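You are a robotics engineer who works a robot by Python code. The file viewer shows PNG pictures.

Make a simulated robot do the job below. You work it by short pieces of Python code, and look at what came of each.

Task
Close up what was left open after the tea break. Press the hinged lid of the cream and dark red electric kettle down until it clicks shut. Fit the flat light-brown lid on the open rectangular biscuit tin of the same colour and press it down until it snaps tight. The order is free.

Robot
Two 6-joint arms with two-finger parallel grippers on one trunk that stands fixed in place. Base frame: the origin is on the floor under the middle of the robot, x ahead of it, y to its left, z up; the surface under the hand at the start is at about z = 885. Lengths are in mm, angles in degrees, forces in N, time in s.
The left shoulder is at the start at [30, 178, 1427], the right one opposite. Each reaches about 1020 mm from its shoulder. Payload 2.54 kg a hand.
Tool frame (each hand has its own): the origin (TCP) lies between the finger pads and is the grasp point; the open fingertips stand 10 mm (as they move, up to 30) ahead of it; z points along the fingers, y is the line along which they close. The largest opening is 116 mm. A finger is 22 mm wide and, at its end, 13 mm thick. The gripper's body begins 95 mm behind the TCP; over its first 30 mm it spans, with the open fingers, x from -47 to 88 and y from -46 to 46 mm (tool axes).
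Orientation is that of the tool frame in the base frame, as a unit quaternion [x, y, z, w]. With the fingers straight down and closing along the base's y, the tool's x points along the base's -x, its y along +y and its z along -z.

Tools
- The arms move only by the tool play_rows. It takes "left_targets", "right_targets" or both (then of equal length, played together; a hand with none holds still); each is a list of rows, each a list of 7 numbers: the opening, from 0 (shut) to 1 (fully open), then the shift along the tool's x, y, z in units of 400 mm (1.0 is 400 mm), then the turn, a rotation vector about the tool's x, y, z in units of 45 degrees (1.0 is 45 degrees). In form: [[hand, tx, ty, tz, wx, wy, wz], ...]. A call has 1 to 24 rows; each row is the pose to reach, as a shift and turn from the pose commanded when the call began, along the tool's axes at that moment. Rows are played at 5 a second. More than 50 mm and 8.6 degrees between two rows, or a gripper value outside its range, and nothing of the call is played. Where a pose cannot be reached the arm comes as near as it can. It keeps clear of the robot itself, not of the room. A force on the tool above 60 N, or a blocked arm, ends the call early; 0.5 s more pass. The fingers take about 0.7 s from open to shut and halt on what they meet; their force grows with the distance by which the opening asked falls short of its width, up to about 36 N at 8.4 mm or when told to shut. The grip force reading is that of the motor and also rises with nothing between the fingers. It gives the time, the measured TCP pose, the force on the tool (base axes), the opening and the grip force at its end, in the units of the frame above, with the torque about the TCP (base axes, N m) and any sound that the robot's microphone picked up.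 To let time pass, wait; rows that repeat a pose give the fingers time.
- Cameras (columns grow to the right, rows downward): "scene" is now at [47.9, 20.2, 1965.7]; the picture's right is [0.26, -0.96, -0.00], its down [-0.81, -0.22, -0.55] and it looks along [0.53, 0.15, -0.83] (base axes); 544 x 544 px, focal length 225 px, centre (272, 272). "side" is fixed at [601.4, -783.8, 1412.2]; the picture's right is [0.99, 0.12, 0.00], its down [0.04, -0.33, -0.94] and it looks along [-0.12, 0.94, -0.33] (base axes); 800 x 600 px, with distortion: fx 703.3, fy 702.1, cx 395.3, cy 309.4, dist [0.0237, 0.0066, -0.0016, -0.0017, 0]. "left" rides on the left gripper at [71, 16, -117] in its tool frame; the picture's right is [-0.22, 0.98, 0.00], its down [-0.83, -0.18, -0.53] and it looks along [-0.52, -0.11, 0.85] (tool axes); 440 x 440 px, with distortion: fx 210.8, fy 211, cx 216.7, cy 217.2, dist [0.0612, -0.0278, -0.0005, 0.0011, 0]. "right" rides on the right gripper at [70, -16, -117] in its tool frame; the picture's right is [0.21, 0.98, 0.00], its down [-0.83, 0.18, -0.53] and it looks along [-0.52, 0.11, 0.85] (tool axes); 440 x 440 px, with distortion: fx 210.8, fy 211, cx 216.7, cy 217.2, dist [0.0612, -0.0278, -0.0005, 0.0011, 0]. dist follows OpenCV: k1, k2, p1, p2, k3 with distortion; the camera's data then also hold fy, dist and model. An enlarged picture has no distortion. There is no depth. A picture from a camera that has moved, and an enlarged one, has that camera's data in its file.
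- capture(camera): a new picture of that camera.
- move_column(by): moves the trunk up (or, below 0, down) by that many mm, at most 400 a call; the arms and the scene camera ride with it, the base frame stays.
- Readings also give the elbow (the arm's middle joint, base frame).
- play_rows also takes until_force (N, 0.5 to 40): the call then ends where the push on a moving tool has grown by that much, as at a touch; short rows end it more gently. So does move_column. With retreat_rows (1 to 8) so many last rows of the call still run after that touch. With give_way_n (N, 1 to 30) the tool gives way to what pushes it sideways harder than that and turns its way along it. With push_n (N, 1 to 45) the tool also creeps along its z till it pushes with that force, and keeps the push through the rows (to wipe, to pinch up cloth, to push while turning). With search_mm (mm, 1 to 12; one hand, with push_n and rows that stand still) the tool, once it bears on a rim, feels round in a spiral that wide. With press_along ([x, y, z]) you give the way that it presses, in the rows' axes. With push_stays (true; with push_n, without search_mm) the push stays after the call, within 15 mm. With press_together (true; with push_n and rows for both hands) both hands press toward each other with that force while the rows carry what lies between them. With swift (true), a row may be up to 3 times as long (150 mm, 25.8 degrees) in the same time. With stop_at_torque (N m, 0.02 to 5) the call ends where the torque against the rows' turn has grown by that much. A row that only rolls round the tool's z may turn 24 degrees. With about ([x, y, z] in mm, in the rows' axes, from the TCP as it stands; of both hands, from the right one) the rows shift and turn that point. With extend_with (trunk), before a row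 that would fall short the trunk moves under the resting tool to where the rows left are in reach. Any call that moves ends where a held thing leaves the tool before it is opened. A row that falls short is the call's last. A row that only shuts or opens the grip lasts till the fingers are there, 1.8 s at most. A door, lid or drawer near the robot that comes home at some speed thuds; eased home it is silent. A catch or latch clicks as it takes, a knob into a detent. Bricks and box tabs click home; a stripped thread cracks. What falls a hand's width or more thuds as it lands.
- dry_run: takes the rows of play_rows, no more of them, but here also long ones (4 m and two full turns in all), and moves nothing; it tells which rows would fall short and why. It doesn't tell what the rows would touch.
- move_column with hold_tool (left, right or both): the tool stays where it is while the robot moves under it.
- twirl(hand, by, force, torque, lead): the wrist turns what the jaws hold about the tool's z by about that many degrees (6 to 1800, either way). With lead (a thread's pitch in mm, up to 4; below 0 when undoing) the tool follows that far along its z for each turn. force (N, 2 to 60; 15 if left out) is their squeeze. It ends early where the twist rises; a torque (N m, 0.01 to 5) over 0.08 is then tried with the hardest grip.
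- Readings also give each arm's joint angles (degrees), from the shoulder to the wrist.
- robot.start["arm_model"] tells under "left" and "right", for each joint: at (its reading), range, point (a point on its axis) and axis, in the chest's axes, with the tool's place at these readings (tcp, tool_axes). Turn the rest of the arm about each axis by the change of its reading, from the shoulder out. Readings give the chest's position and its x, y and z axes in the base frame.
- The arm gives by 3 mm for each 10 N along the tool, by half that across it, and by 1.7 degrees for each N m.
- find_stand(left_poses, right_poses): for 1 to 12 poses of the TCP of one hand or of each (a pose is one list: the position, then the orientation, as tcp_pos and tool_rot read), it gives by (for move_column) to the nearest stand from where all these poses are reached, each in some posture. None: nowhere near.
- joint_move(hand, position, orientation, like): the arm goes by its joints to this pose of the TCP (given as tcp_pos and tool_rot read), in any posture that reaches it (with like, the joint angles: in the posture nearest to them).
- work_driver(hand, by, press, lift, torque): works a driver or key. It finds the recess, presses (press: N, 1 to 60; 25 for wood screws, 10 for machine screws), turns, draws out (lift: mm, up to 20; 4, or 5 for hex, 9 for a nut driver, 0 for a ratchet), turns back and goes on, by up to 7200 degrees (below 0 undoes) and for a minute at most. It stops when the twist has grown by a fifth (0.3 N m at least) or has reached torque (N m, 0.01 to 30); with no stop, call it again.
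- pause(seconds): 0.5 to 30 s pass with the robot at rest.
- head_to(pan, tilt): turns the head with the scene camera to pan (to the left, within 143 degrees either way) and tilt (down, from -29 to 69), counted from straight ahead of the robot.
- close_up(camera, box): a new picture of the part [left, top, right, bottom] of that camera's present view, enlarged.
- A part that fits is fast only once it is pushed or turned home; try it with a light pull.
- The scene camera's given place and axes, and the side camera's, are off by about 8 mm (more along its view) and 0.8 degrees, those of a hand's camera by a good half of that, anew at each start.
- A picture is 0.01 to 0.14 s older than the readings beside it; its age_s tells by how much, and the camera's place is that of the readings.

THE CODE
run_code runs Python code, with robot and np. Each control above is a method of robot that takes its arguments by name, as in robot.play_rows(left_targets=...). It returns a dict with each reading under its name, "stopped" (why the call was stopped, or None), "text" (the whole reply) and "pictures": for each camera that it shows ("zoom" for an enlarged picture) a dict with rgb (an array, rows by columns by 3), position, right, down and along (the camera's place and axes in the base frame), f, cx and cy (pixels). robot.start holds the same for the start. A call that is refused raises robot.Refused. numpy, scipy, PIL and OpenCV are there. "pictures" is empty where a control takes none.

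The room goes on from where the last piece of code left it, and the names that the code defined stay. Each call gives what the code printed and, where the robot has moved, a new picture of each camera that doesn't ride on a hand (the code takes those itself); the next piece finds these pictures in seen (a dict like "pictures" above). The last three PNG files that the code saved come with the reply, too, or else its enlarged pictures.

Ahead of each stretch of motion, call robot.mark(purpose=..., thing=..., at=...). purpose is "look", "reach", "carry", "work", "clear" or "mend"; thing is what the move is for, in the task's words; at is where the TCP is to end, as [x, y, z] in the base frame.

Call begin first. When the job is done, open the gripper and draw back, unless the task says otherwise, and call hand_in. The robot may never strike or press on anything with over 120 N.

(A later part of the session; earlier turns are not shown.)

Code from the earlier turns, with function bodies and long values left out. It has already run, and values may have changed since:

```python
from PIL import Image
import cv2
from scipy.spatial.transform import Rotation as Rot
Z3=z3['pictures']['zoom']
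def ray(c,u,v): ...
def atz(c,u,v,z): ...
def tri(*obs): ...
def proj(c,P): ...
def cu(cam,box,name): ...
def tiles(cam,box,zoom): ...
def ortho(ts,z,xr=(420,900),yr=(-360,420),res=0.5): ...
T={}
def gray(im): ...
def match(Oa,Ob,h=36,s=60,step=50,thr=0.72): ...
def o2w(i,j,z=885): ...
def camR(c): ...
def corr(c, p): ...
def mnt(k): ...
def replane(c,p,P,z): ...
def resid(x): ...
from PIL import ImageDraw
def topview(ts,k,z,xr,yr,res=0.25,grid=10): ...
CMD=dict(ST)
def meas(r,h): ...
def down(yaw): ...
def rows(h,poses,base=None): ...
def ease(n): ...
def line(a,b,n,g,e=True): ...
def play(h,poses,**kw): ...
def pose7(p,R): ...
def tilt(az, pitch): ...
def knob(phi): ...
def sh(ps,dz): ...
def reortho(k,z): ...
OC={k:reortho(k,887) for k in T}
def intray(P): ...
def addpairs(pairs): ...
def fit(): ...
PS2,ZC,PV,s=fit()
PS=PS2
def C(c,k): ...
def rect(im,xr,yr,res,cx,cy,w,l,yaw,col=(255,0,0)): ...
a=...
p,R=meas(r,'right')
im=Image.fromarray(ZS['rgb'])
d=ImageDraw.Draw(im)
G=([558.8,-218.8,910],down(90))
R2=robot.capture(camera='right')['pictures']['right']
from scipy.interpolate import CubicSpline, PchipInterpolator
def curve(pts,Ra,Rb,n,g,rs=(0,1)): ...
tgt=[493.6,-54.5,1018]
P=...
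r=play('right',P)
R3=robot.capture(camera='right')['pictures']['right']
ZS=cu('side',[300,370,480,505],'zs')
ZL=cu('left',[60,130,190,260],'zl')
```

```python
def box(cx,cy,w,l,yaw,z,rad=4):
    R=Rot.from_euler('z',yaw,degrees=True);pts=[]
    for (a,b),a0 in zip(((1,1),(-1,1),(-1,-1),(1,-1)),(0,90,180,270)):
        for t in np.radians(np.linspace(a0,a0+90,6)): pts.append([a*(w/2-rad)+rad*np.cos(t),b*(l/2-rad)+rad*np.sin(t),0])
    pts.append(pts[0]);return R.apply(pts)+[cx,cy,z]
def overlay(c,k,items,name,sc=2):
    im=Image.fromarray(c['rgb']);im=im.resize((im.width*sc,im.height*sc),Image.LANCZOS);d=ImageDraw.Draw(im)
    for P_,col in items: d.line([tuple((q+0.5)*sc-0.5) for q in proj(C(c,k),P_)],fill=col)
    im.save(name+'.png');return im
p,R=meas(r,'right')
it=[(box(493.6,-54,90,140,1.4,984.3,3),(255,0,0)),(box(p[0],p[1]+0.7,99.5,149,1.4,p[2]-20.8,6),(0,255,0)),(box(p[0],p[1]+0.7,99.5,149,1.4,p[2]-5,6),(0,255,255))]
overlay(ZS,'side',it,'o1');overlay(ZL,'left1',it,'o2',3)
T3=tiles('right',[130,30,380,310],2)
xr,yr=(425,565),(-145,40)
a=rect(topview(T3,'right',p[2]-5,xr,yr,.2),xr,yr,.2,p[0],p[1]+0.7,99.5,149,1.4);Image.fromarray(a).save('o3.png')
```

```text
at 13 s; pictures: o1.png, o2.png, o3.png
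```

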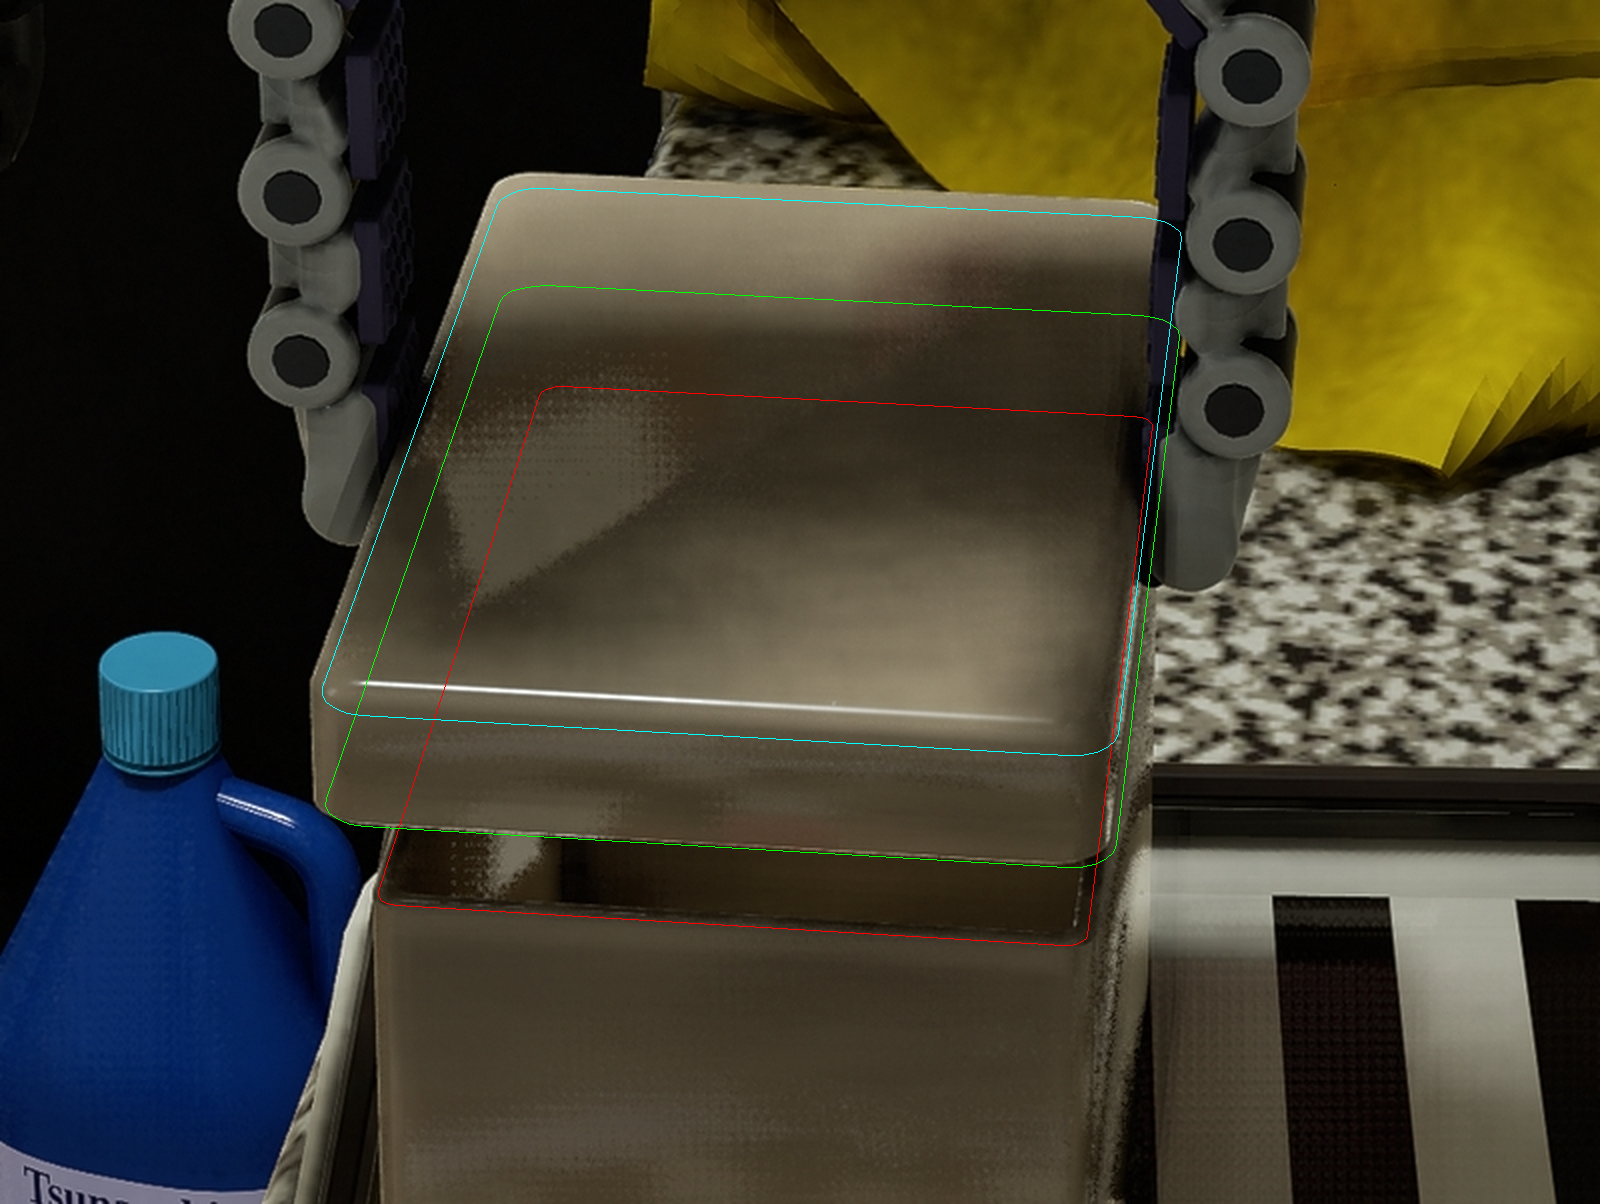

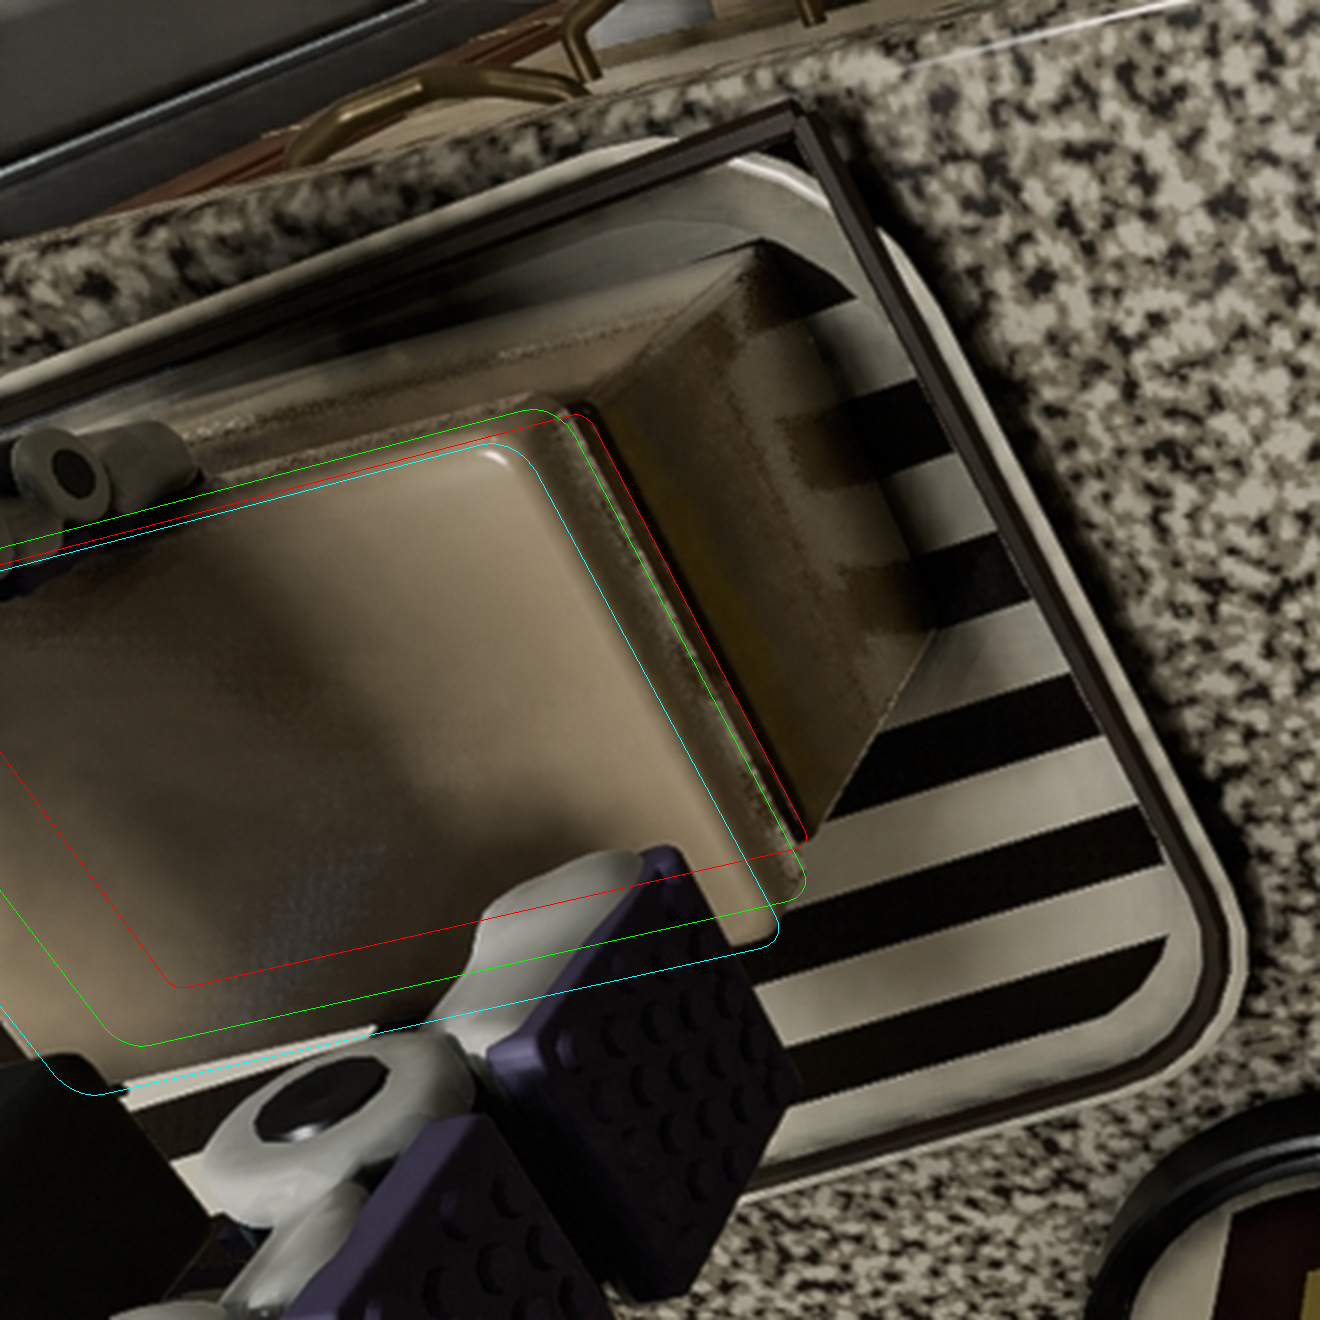

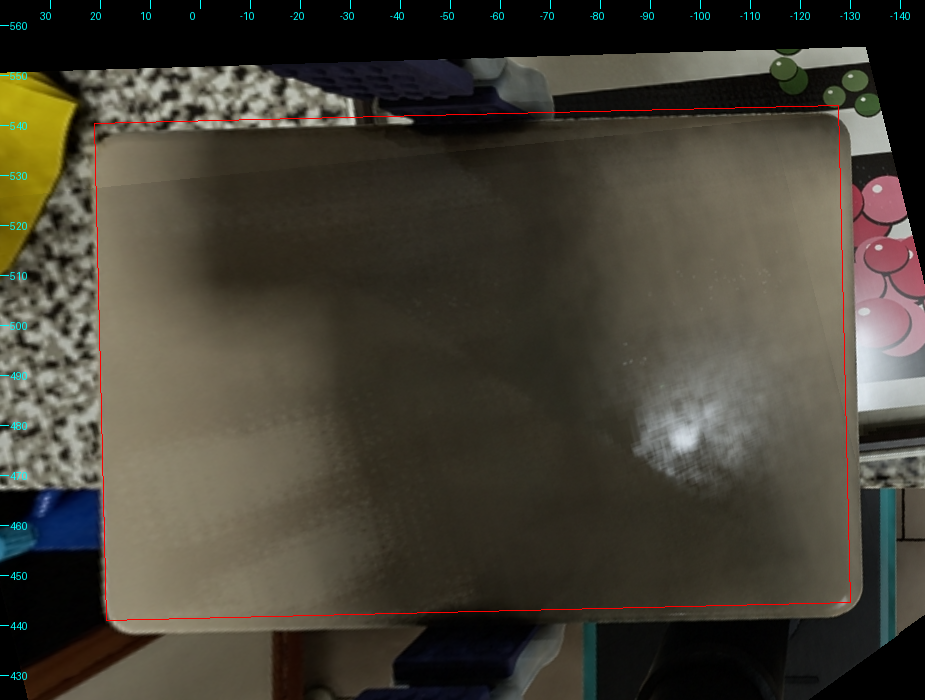

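```python
T['right3']=tiles('right',[0,0,440,380],2)
T['left3']=tiles('left',[0,60,330,290],3)
for k in('right3','left3'): OC[k]=reortho(k,887)
addpairs([(a,b) for a in('right3','left3') for b in('scene','right0','left0','side')])
PS,ZC,PV,s=fit();print(PS,ZC)
for k in PV: print(k,PV[k])
xr,yr=(425,565),(-145,40)
a=rect(topview(T['right3'],'right3',p[2]-3.5,xr,yr,.2),xr,yr,.2,491.2,-55.5,99.5,149,1.4)
b=rect(topview(T['left3'],'left3',p[2]-20.8,xr,yr,.2),xr,yr,.2,491.2,-55.5,99.5,149,1.4)
c=rect(topview(T['left3'],'left3',984.3,xr,yr,.2),xr,yr,.2,493.6,-54,90,140,1.4)
d=rect(topview(T['right1'],'right1',984.3,xr,yr,.2),xr,yr,.2,493.6,-54,90,140,1.4)
Image.fromarray(np.vstack([np.hstack([a,b]),np.hstack([c,d])])).save('o3.png')
ZT=robot.close_up(camera='scene',box=[285,255,375,345])['pictures']['zoom']
it=[(box(493.6,-54,90,140,1.4,984.3,3),(255,0,0)),(box(491.2,-55.5,99.5,149,1.4,p[2]-20.8,6),(0,255,0)),(box(491.2,-55.5,99.5,149,1.4,p[2]-5,6),(0,255,255))]
overlay(ZT,'scene',it,'o1');
```

```text
right3 scene 71 [2.84 2.81]
right3 right0 47 [2.55 2.97]
right3 left0 75 [2.88 2.74]
right3 side 30 [2.49 3.58]
left3 scene 257 [ 3.62 -1.96]
left3 right0 210 [ 3.62 -1.87]
left3 left0 323 [ 3.51 -1.96]
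left3 side 136 [ 3.58 -1.64]
[[ -0.15  -0.4   -0.81   1.66   5.79  -0.05]
 [  0.09  -0.61  -0.31  -1.56   0.14 -11.83]
 [ -0.03   0.13  -0.25  -7.23  -2.65   1.77]
 [ -0.03  -0.17   0.07   3.33  -4.7   -3.59]] 885.9806505915126
scene [-0.   -0.   -0.01 -0.04  0.17  0.19]
side [ 0.   -0.01 -0.   -0.01  0.   -0.03]
right0 [-0.06 -0.01 -0.02 -0.04 -0.33  0.55]
left0 [ 0.03  0.03  0.   -0.15 -0.57 -0.44]
right1 [ 0.06 -0.01 -0.05  1.1  -0.12 -0.38]
left1 [ 0.03 -0.03  0.03  0.68 -0.93 -1.75]
scene1 [-0.   -0.01 -0.    0.05 -0.13 -0.19]
right3 [-0.    0.02  0.06 -1.19  0.4  -0.15]
left3 [-0.06 -0.   -0.03 -0.47  1.42  2.15]
at 13 s; pictures: o3.png, o1.png
```

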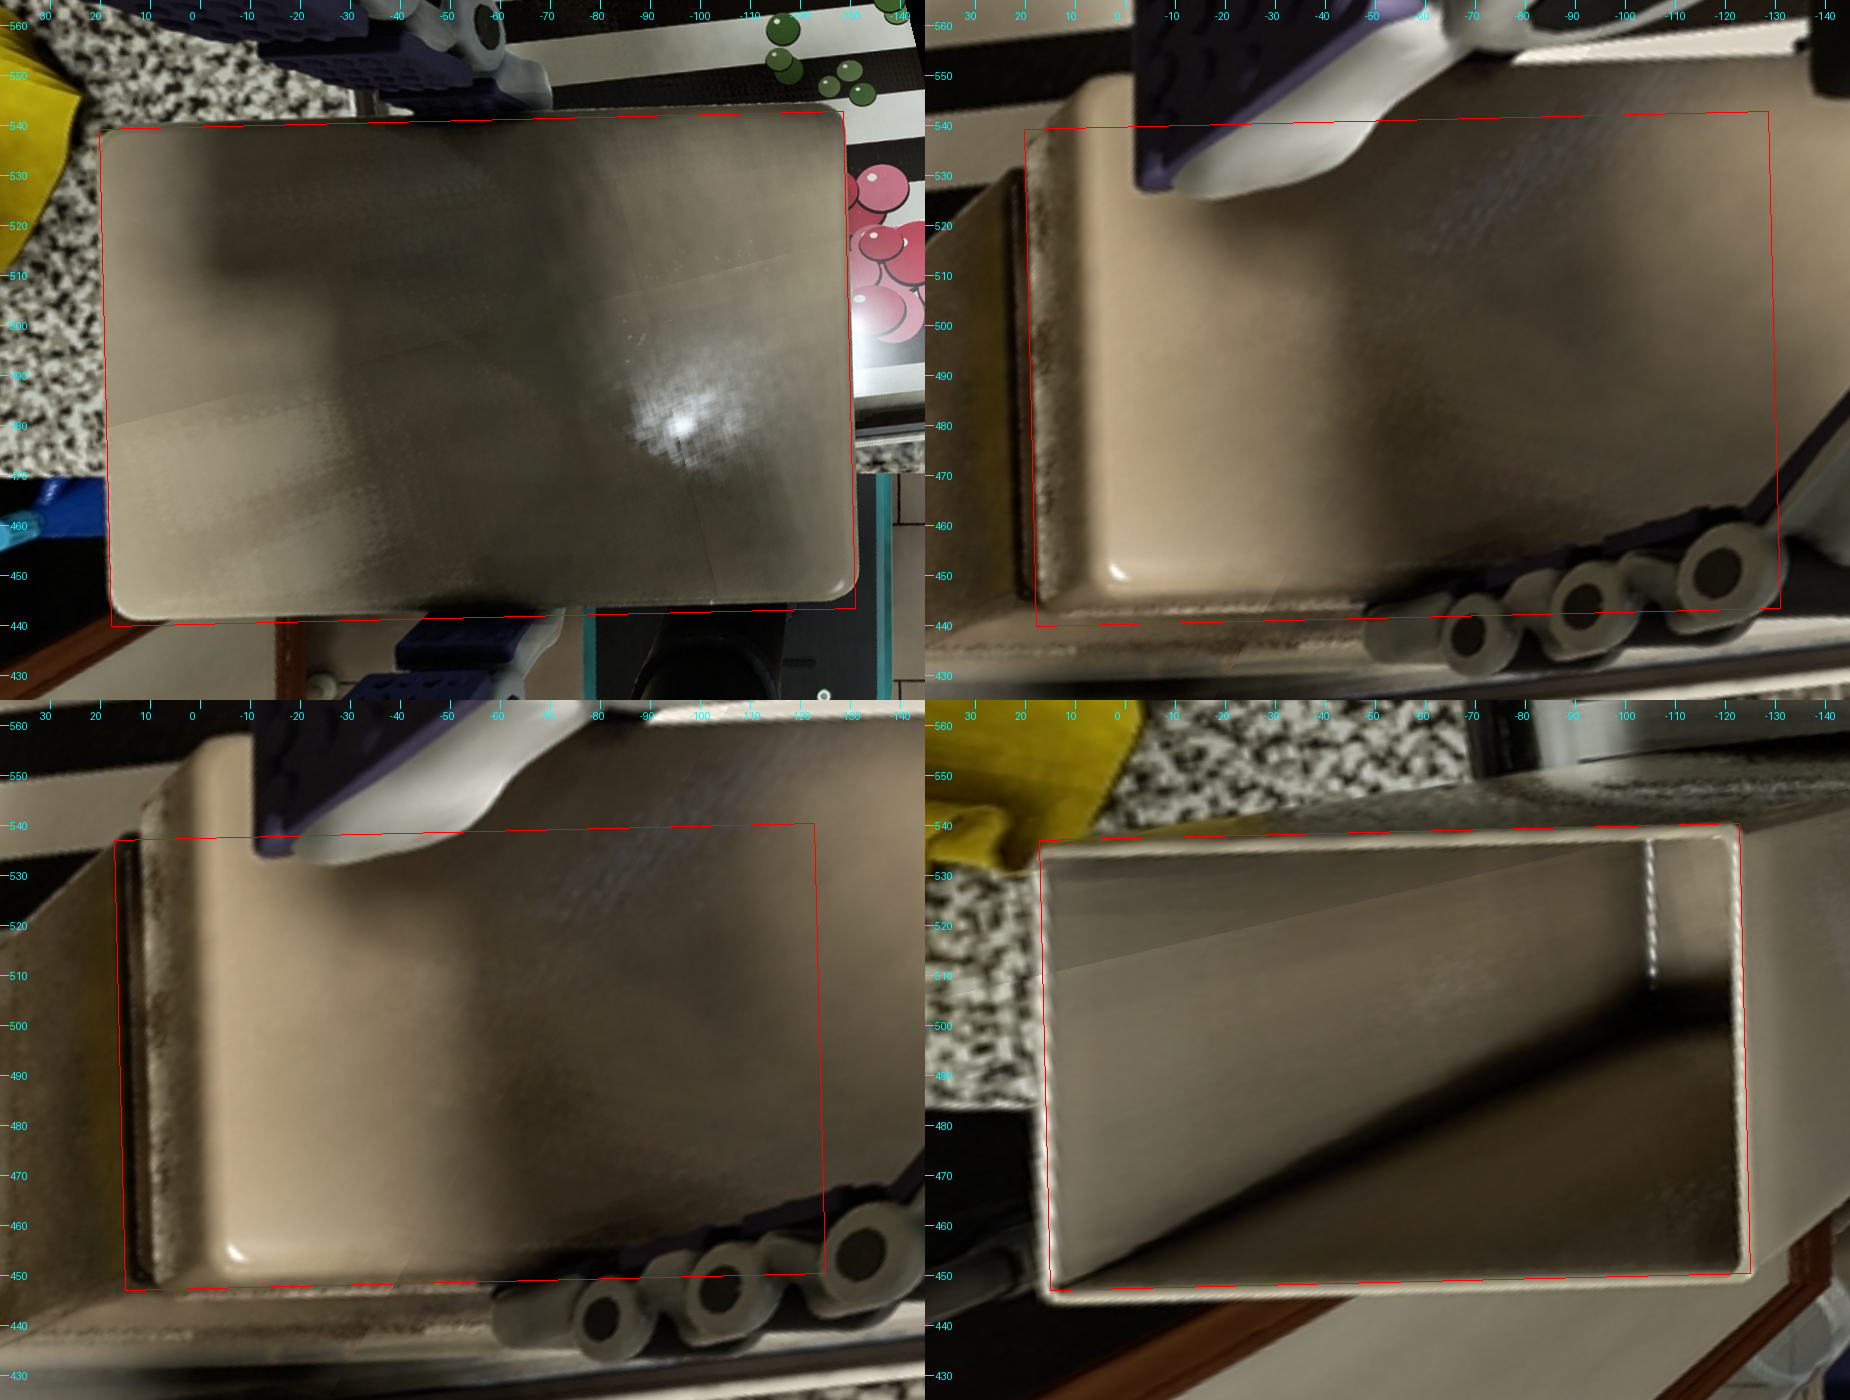

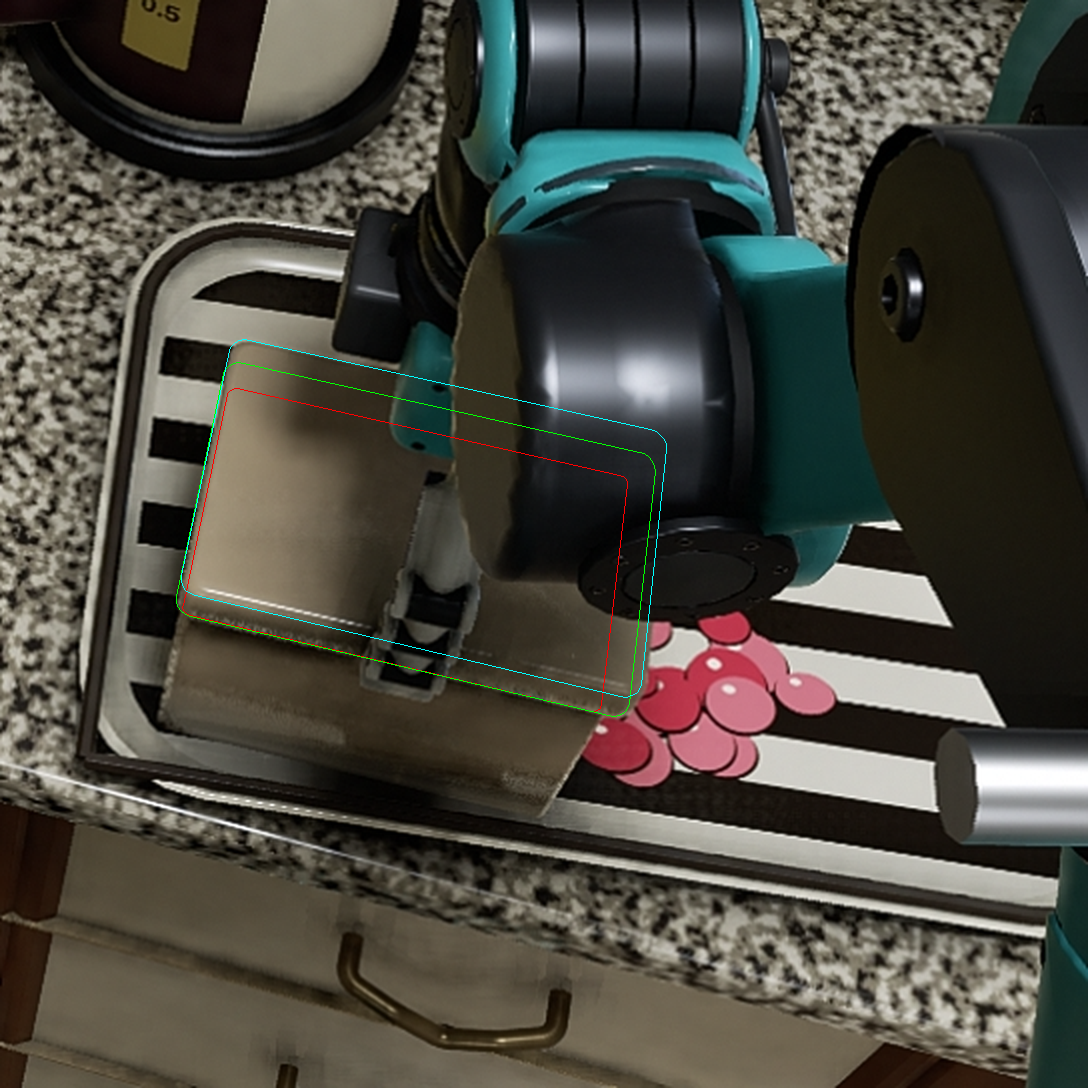

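```python
def planeview(c,o,eu,ev,ur,vr,res=0.125):
    us=np.arange(ur[0],ur[1],res);vs=np.arange(vr[1],vr[0],-res);V,U=np.meshgrid(vs,us,indexing='ij')
    P_=np.array(o)+U.reshape(-1,1)*np.array(eu)+V.reshape(-1,1)*np.array(ev)
    uv=proj(c,P_).reshape(U.shape+(2,)).astype(np.float32)
    im=cv2.remap(c['rgb'],uv[...,0],uv[...,1],cv2.INTER_CUBIC);im=np.clip(im*1.6,0,255).astype(np.uint8)
    im=Image.fromarray(im);d=ImageDraw.Draw(im)
    for u in range(int(ur[0]),int(ur[1])):
        j=(u-ur[0])/res
        if u%5==0: d.line([(j,0),(j,10)],fill=(0,255,255));d.text((j-8,12),str(u),fill=(0,255,255))
    return im,d
Ry=Rot.from_euler('z',1.4,degrees=True);ex,ey,ez=Ry.as_matrix().T;c0=np.array([493.6,-54,0])
cT=C(ZT,'scene');ims=[]
for off,half,vr in((-52,74.5,(985,1030)),(-45,70,(885,975))):
    im,d=planeview(cT,c0+ex*off,-ey,ez,(-90,90),vr)
    for s_ in(-1,1): j=(s_*half+90)/.125;d.line([(j,25),(j,im.height)],fill=(255,0,0))
    ims.append(np.array(im))
Image.fromarray(np.vstack(ims)).save('o1.png')
cS=C(ZS,'side');ims=[]
for off,half,vr in((-76.5,49.75,(990,1025)),(-70,45,(955,990))):
    im,d=planeview(cS,c0+ey*off,ex,ez,(-65,65),vr)
    for s_ in(-1,1): j=(s_*half+65)/.125;d.line([(j,25),(j,im.height)],fill=(255,0,0))
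    ims.append(np.array(im))
Image.fromarray(np.vstack(ims)).save('o2.png')
```

```text
at 13 s; pictures: o1.png, o2.png
```

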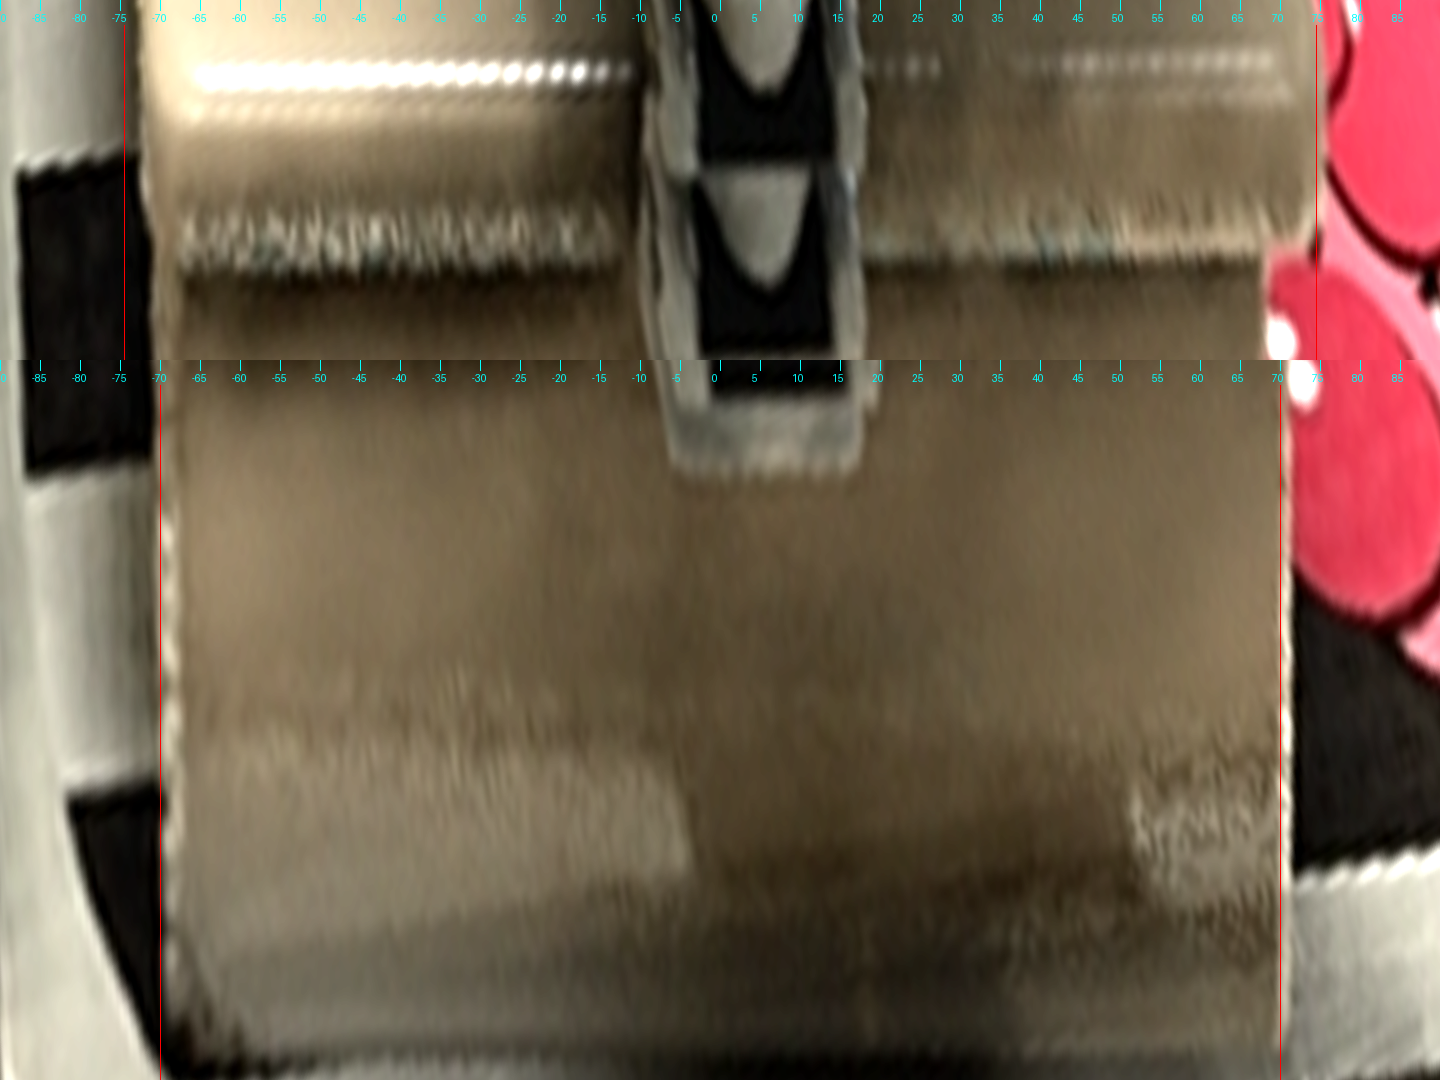

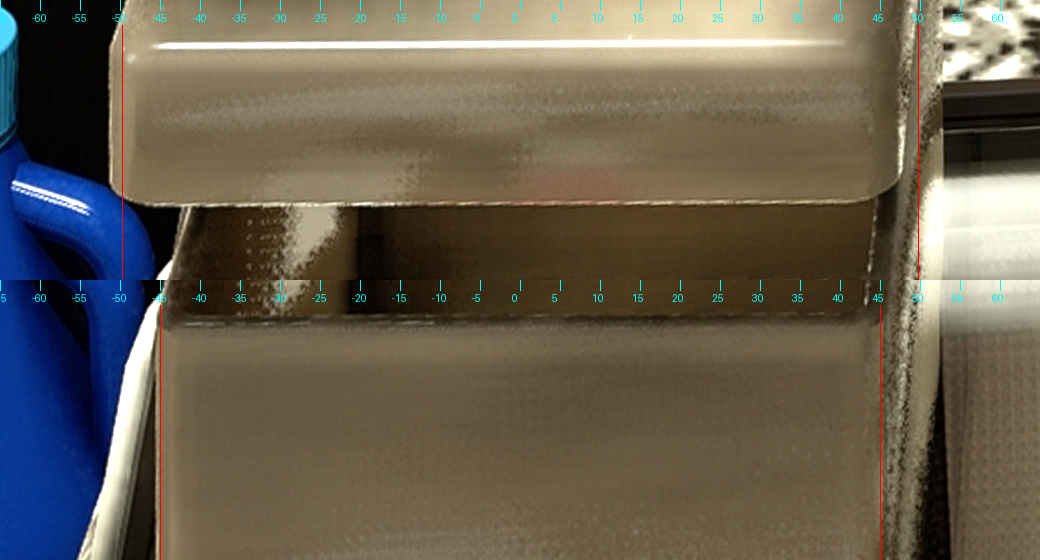

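```python
robot.mark(purpose='carry',thing='flat light-brown lid of the biscuit tin',at=[495.2,-53,990])
Rg=down(91.4)
P=[(0.72,[494.8,-53.4,1014],Rg),(0.72,[495.2,-53,1009],Rg)]+[(0.72,[495.2,-53,z],Rg) for z in np.arange(1006,984,-3)]
r=play('right',P,until_force=5)
ZS=cu('side',[300,370,480,505],'zs')
ZL=cu('left',[60,130,190,260],'zl')
```

```text
time: 15.6
left_tcp_pos: [434.8, 188.0, 1221.5]
left_tool_rot: [0.0, 1.0, -0.001, -0.001]
left_wrist_force: [-0.6, 0.3, -0.1]
left_torque: [-0.02, 0.0, 0.01]
left_width: 116.1
left_gripper_force: 0.1
left_joint angles: [1.3, 3.8, 0.0, 121.6, 0.0, 90.0, -1.3]
left_elbow: [54.0, 179.8, 1642.1]
right_tcp_pos: [495.5, -53.6, 990.8]
right_tool_rot: [0.717, -0.698, -0.001, 0.0]
right_wrist_force: [-0.1, -0.7, 2.5]
right_torque: [0.09, 0.06, 0.04]
right_width: 99.4
right_gripper_force: 35.8
right_joint angles: [-15.1, 44.7, 0.0, 156.6, 0.0, 90.0, -76.4]
right_elbow: [271.8, -110.8, 1539.3]
right joints allow a turn about the tool's z of: [240.0, -90.0]
trunk travel left (down, up): [-336.0, 204.0]
chest position: [3.4, 0.0, 1285.6]
chest axes: [[1.0, 0.0, -0.0025], [0.0, 1.0, -0.0004], [0.0025, 0.0004, 1.0]]
head pan, tilt: [15.3, 56.5]
stopped in row 10 (right hand): the force on the tool changed by as much as was asked; the commanded pose now lies on the row's line, as far along as the tool got
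zs (602, 800, 3)
zl (440, 440, 3)
at 16 s; pictures: scene, side, zs.png, zl.png
```

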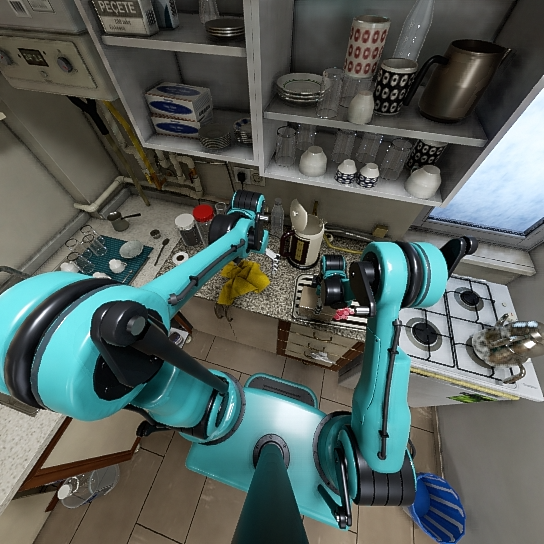

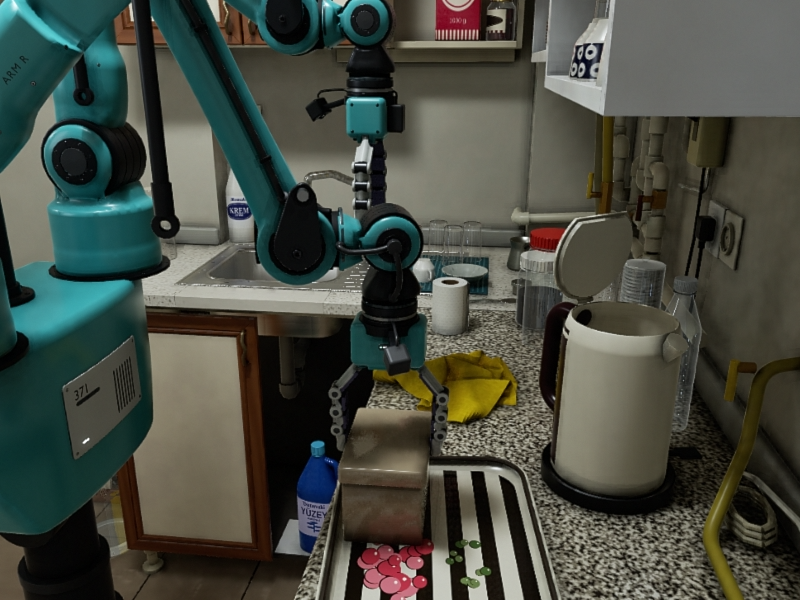

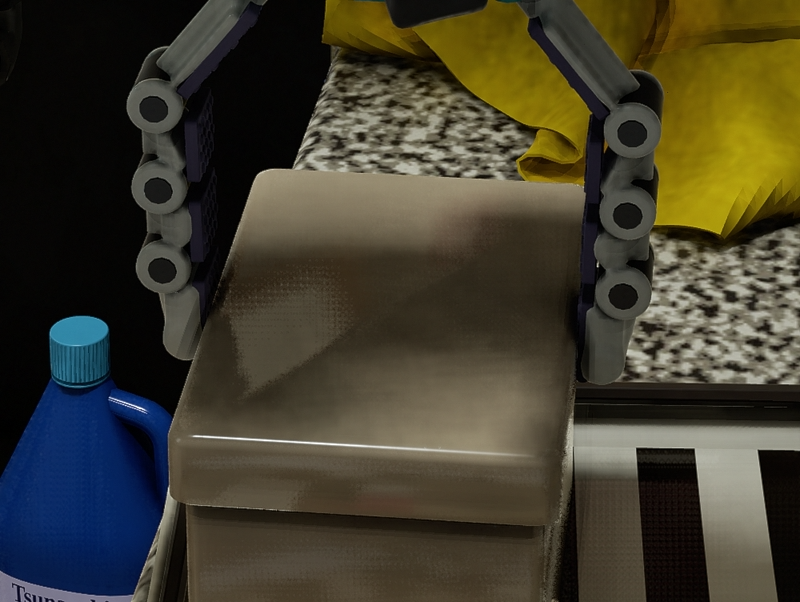

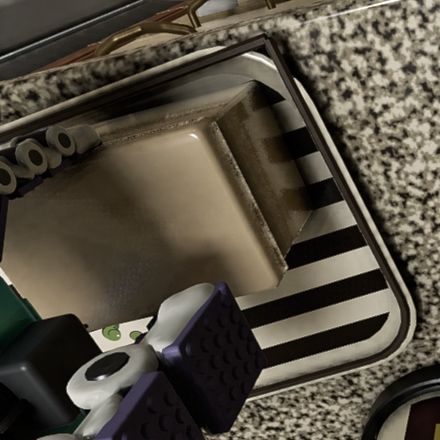

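```python
robot.mark(purpose='work',thing='flat light-brown lid of the biscuit tin',at=[495.5,-53.6,987])
r=robot.play_rows(right_targets=[[0.72,0,0,0,0,0,0]]*8,push_n=30);print(r['text']);CMD['right']=meas(r,'right')
ZS2=cu('side',[300,370,480,505],'zs')
R4=robot.capture(camera='right')['pictures']['right'];Image.fromarray(R4['rgb']).resize((880,880),Image.LANCZOS).save('r4.png')
```

```text
time: 17.4
left_tcp_pos: [434.5, 188.3, 1222.4]
left_tool_rot: [0.0, 1.0, -0.001, -0.001]
left_wrist_force: [0.4, 0.2, -0.6]
left_mean force: [0.02, 0.02, -0.02]
left_torque: [0.0, 0.01, 0.03]
left_width: 116.1
left_gripper_force: 0.1
left_joint angles: [1.3, 4.0, 0.0, 121.6, 0.0, 90.0, -1.3]
left_elbow: [56.6, 179.3, 1639.3]
right_tcp_pos: [493.3, -52.9, 987.7]
right_tool_rot: [0.717, -0.697, 0.003, 0.001]
right_wrist_force: [1.7, 1.7, 25.2]
right_mean force: [1.12, 1.15, 21.0]
right_torque: [0.0, -0.07, 0.02]
right_width: 100.1
right_gripper_force: 35.9
right_joint angles: [-15.1, 45.5, 0.0, 157.2, -0.1, 89.9, -76.4]
right_elbow: [277.1, -112.4, 1533.8]
right joints allow a turn about the tool's z of: [240.0, -90.0]
trunk travel left (down, up): [-336.0, 204.0]
chest position: [1.7, 1.1, 1286.5]
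chest axes: [[1.0, 0.0, -0.0011], [0.0, 1.0, -0.0008], [0.0011, 0.0008, 1.0]]
head pan, tilt: [15.3, 56.5]
heard: snap
zs (602, 800, 3)
at 17 s; pictures: scene, side, zs.png, r4.png
```

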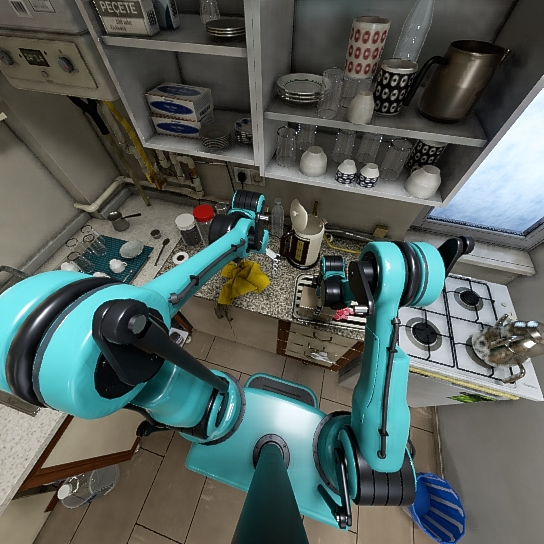

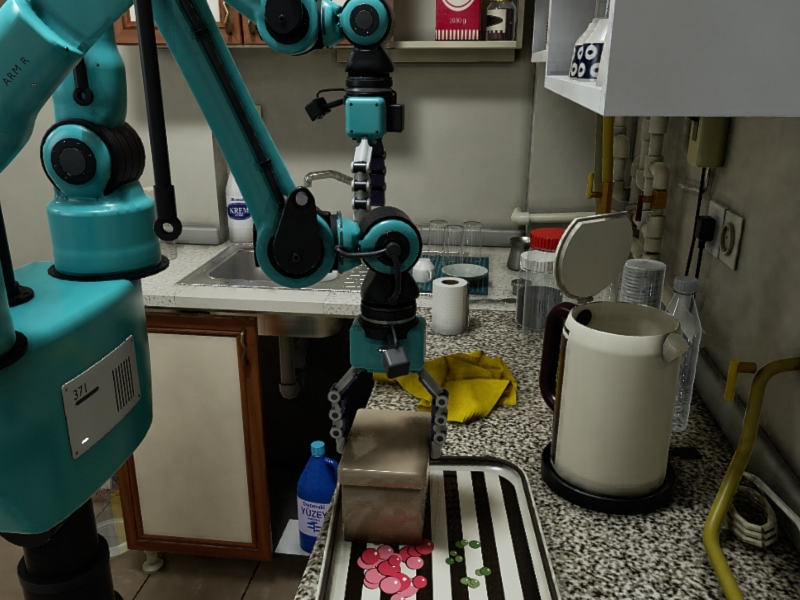

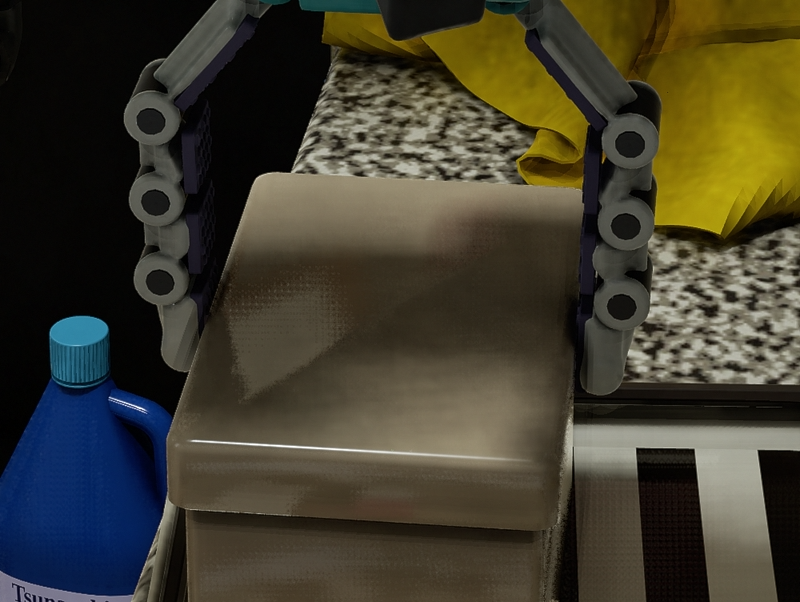

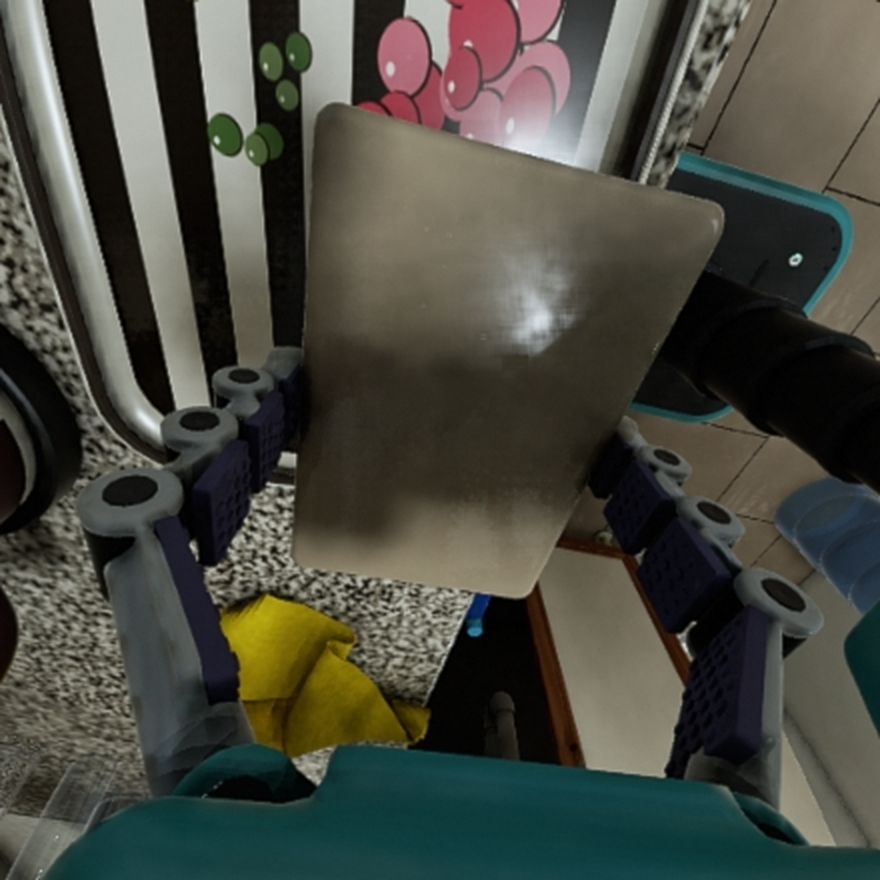

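```python
c=robot.capture(camera='right');print(c['text']);print(c['pictures']['right']['position'],R4['position'],R3['position'])
```

```text
taken
[ 510.  -122.6 1105.9] [ 510.  -122.6 1105.9] [ 509.2 -124.2 1137.4]
at 17 s; pictures: none, as the robot has not moved
```

```python
robot.mark(purpose='work',thing='flat light-brown lid of the biscuit tin (light pull to check the fit)',at=[494,-53,994])
r=robot.play_rows(right_targets=[[0.72,0,0,-d/400,0,0,0] for d in(4,9,13,13,13)]);print(r['text']);CMD['right']=meas(r,'right')
ZS3=cu('side',[290,390,503,550],'zs')
```

```text
time: 18.4
left_tcp_pos: [434.8, 188.7, 1222.8]
left_tool_rot: [0.0, 1.0, -0.001, -0.001]
left_wrist_force: [0.7, -0.8, -0.3]
left_mean force: [0.1, 0.14, -0.25]
left_torque: [0.0, -0.02, 0.02]
left_width: 116.1
left_gripper_force: 0.1
left_joint angles: [1.3, 3.7, 0.0, 121.5, 0.0, 89.9, -1.3]
left_elbow: [52.0, 182.2, 1640.9]
right_tcp_pos: [495.4, -53.2, 991.6]
right_tool_rot: [0.716, -0.698, 0.001, 0.001]
right_wrist_force: [-1.2, 0.0, -1.6]
right_mean force: [0.25, -0.25, -1.06]
right_torque: [0.02, 0.02, -0.02]
right_width: 99.9
right_gripper_force: 36.1
right_joint angles: [-15.1, 44.8, 0.0, 156.7, -0.2, 90.0, -76.4]
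right_elbow: [271.3, -114.5, 1537.7]
right joints allow a turn about the tool's z of: [240.0, -90.0]
trunk travel left (down, up): [-336.0, 204.0]
chest position: [2.8, 0.4, 1286.5]
chest axes: [[1.0, 0.0, -0.0026], [0.0, 1.0, -0.0004], [0.0026, 0.0004, 1.0]]
head pan, tilt: [15.3, 56.5]
zs (602, 800, 3)
at 18 s; pictures: scene, side, zs.png
```

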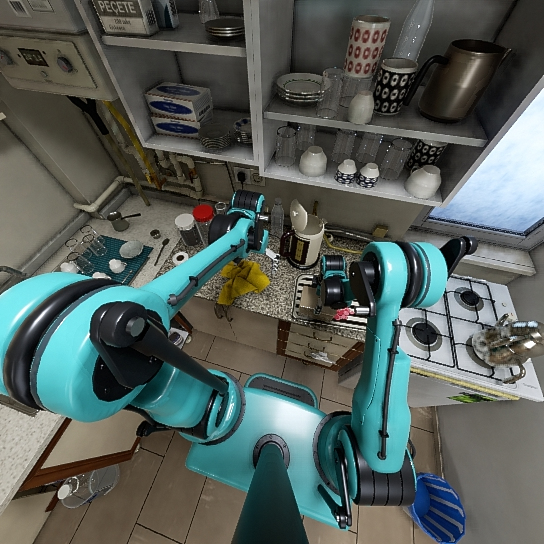

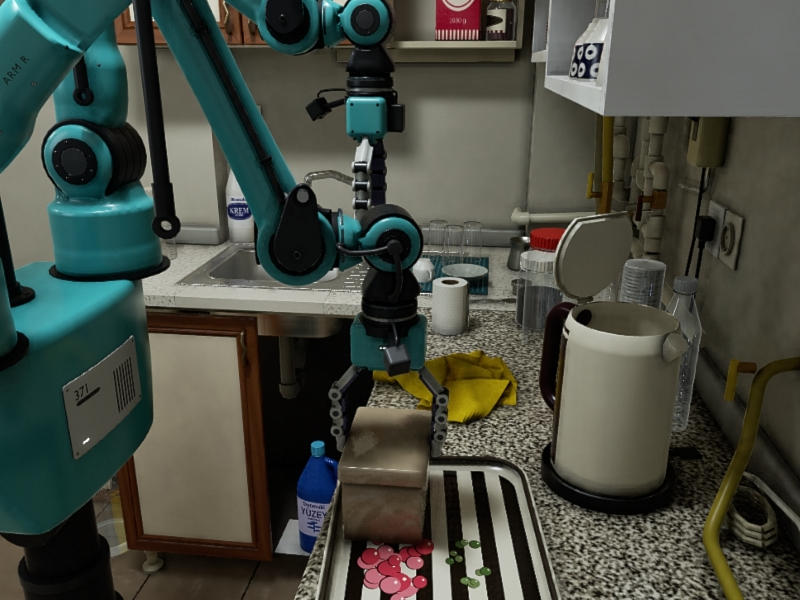

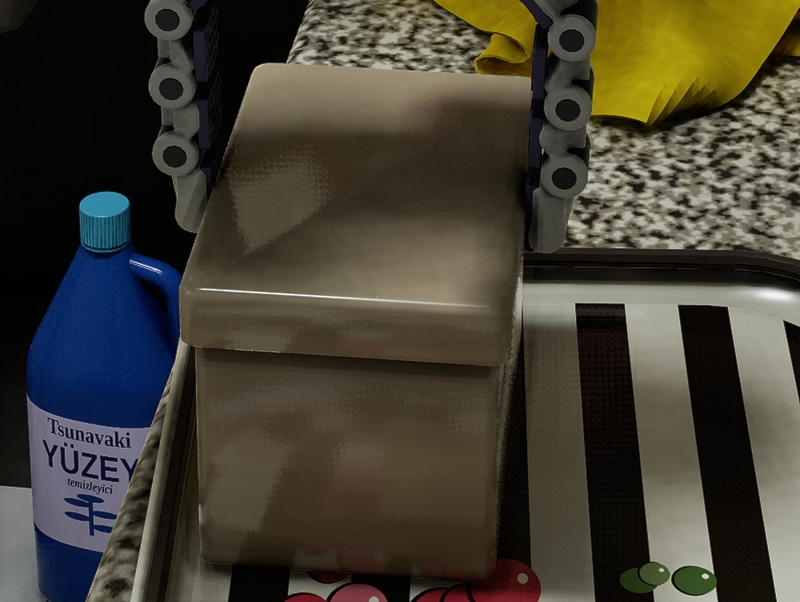

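```python
ims=[np.array(planeview(C(z,'side'),c0+ey*-70,ex,ez,(-60,60),(875,1000),0.2)[0]) for z in(Z3,ZS3)]
Image.fromarray(np.hstack(ims)).save('o1.png')
```

```text
at 18 s; pictures: o1.png
```

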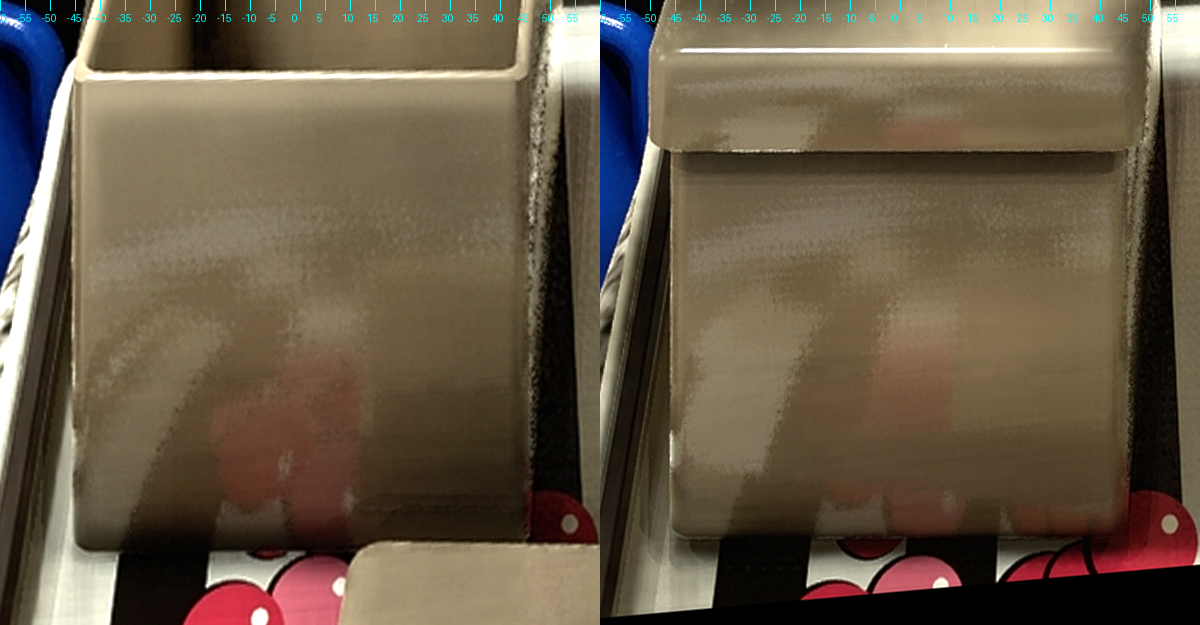

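```python
p,R=CMD['right']
robot.mark(purpose='clear',thing='biscuit tin',at=[470,-215,1130])
q=p+[0,0,-3.2]
P=[(0.72,p+[0,0,-2],R),(0.72,q,R),(0.72,q,R),(1,q,R),(1,q,R),(1,q,R)]+curve([q,q+[0,0,45],[490,-90,1090],[470,-215,1130]],R,R,11,1)
r=play('right',P)
ZS4=cu('side',[290,390,503,550],'zs')
ZT4=cu('scene',[285,255,375,345],'zt')
```

```text
time: 22.5
left_tcp_pos: [434.6, 187.0, 1221.5]
left_tool_rot: [0.0, 1.0, -0.001, -0.001]
left_wrist_force: [0.1, 0.8, -0.5]
left_torque: [-0.04, -0.04, 0.01]
left_width: 116.1
left_gripper_force: 0.1
left_joint angles: [1.3, 3.8, 0.0, 121.6, 0.0, 90.0, -1.3]
left_elbow: [52.8, 177.5, 1641.1]
right_tcp_pos: [468.9, -215.8, 1128.8]
right_tool_rot: [0.716, -0.698, 0.0, 0.001]
right_wrist_force: [-1.1, -0.2, -1.0]
right_torque: [0.0, -0.01, 0.02]
right_width: 115.4
right_gripper_force: 0.0
right_joint angles: [4.9, 19.9, 0.0, 138.3, -0.1, 90.0, -96.4]
right_elbow: [147.4, -188.9, 1622.6]
right joints allow a turn about the tool's z of: [260.0, -70.0]
trunk travel left (down, up): [-336.0, 204.0]
chest position: [3.7, 0.1, 1286.2]
chest axes: [[1.0, 0.0, -0.0023], [0.0, 1.0, 0.0001], [0.0023, -0.0001, 1.0]]
head pan, tilt: [15.3, 56.5]
zs (602, 800, 3)
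zt (544, 544, 3)
at 22 s; pictures: scene, side, zs.png, zt.png
```

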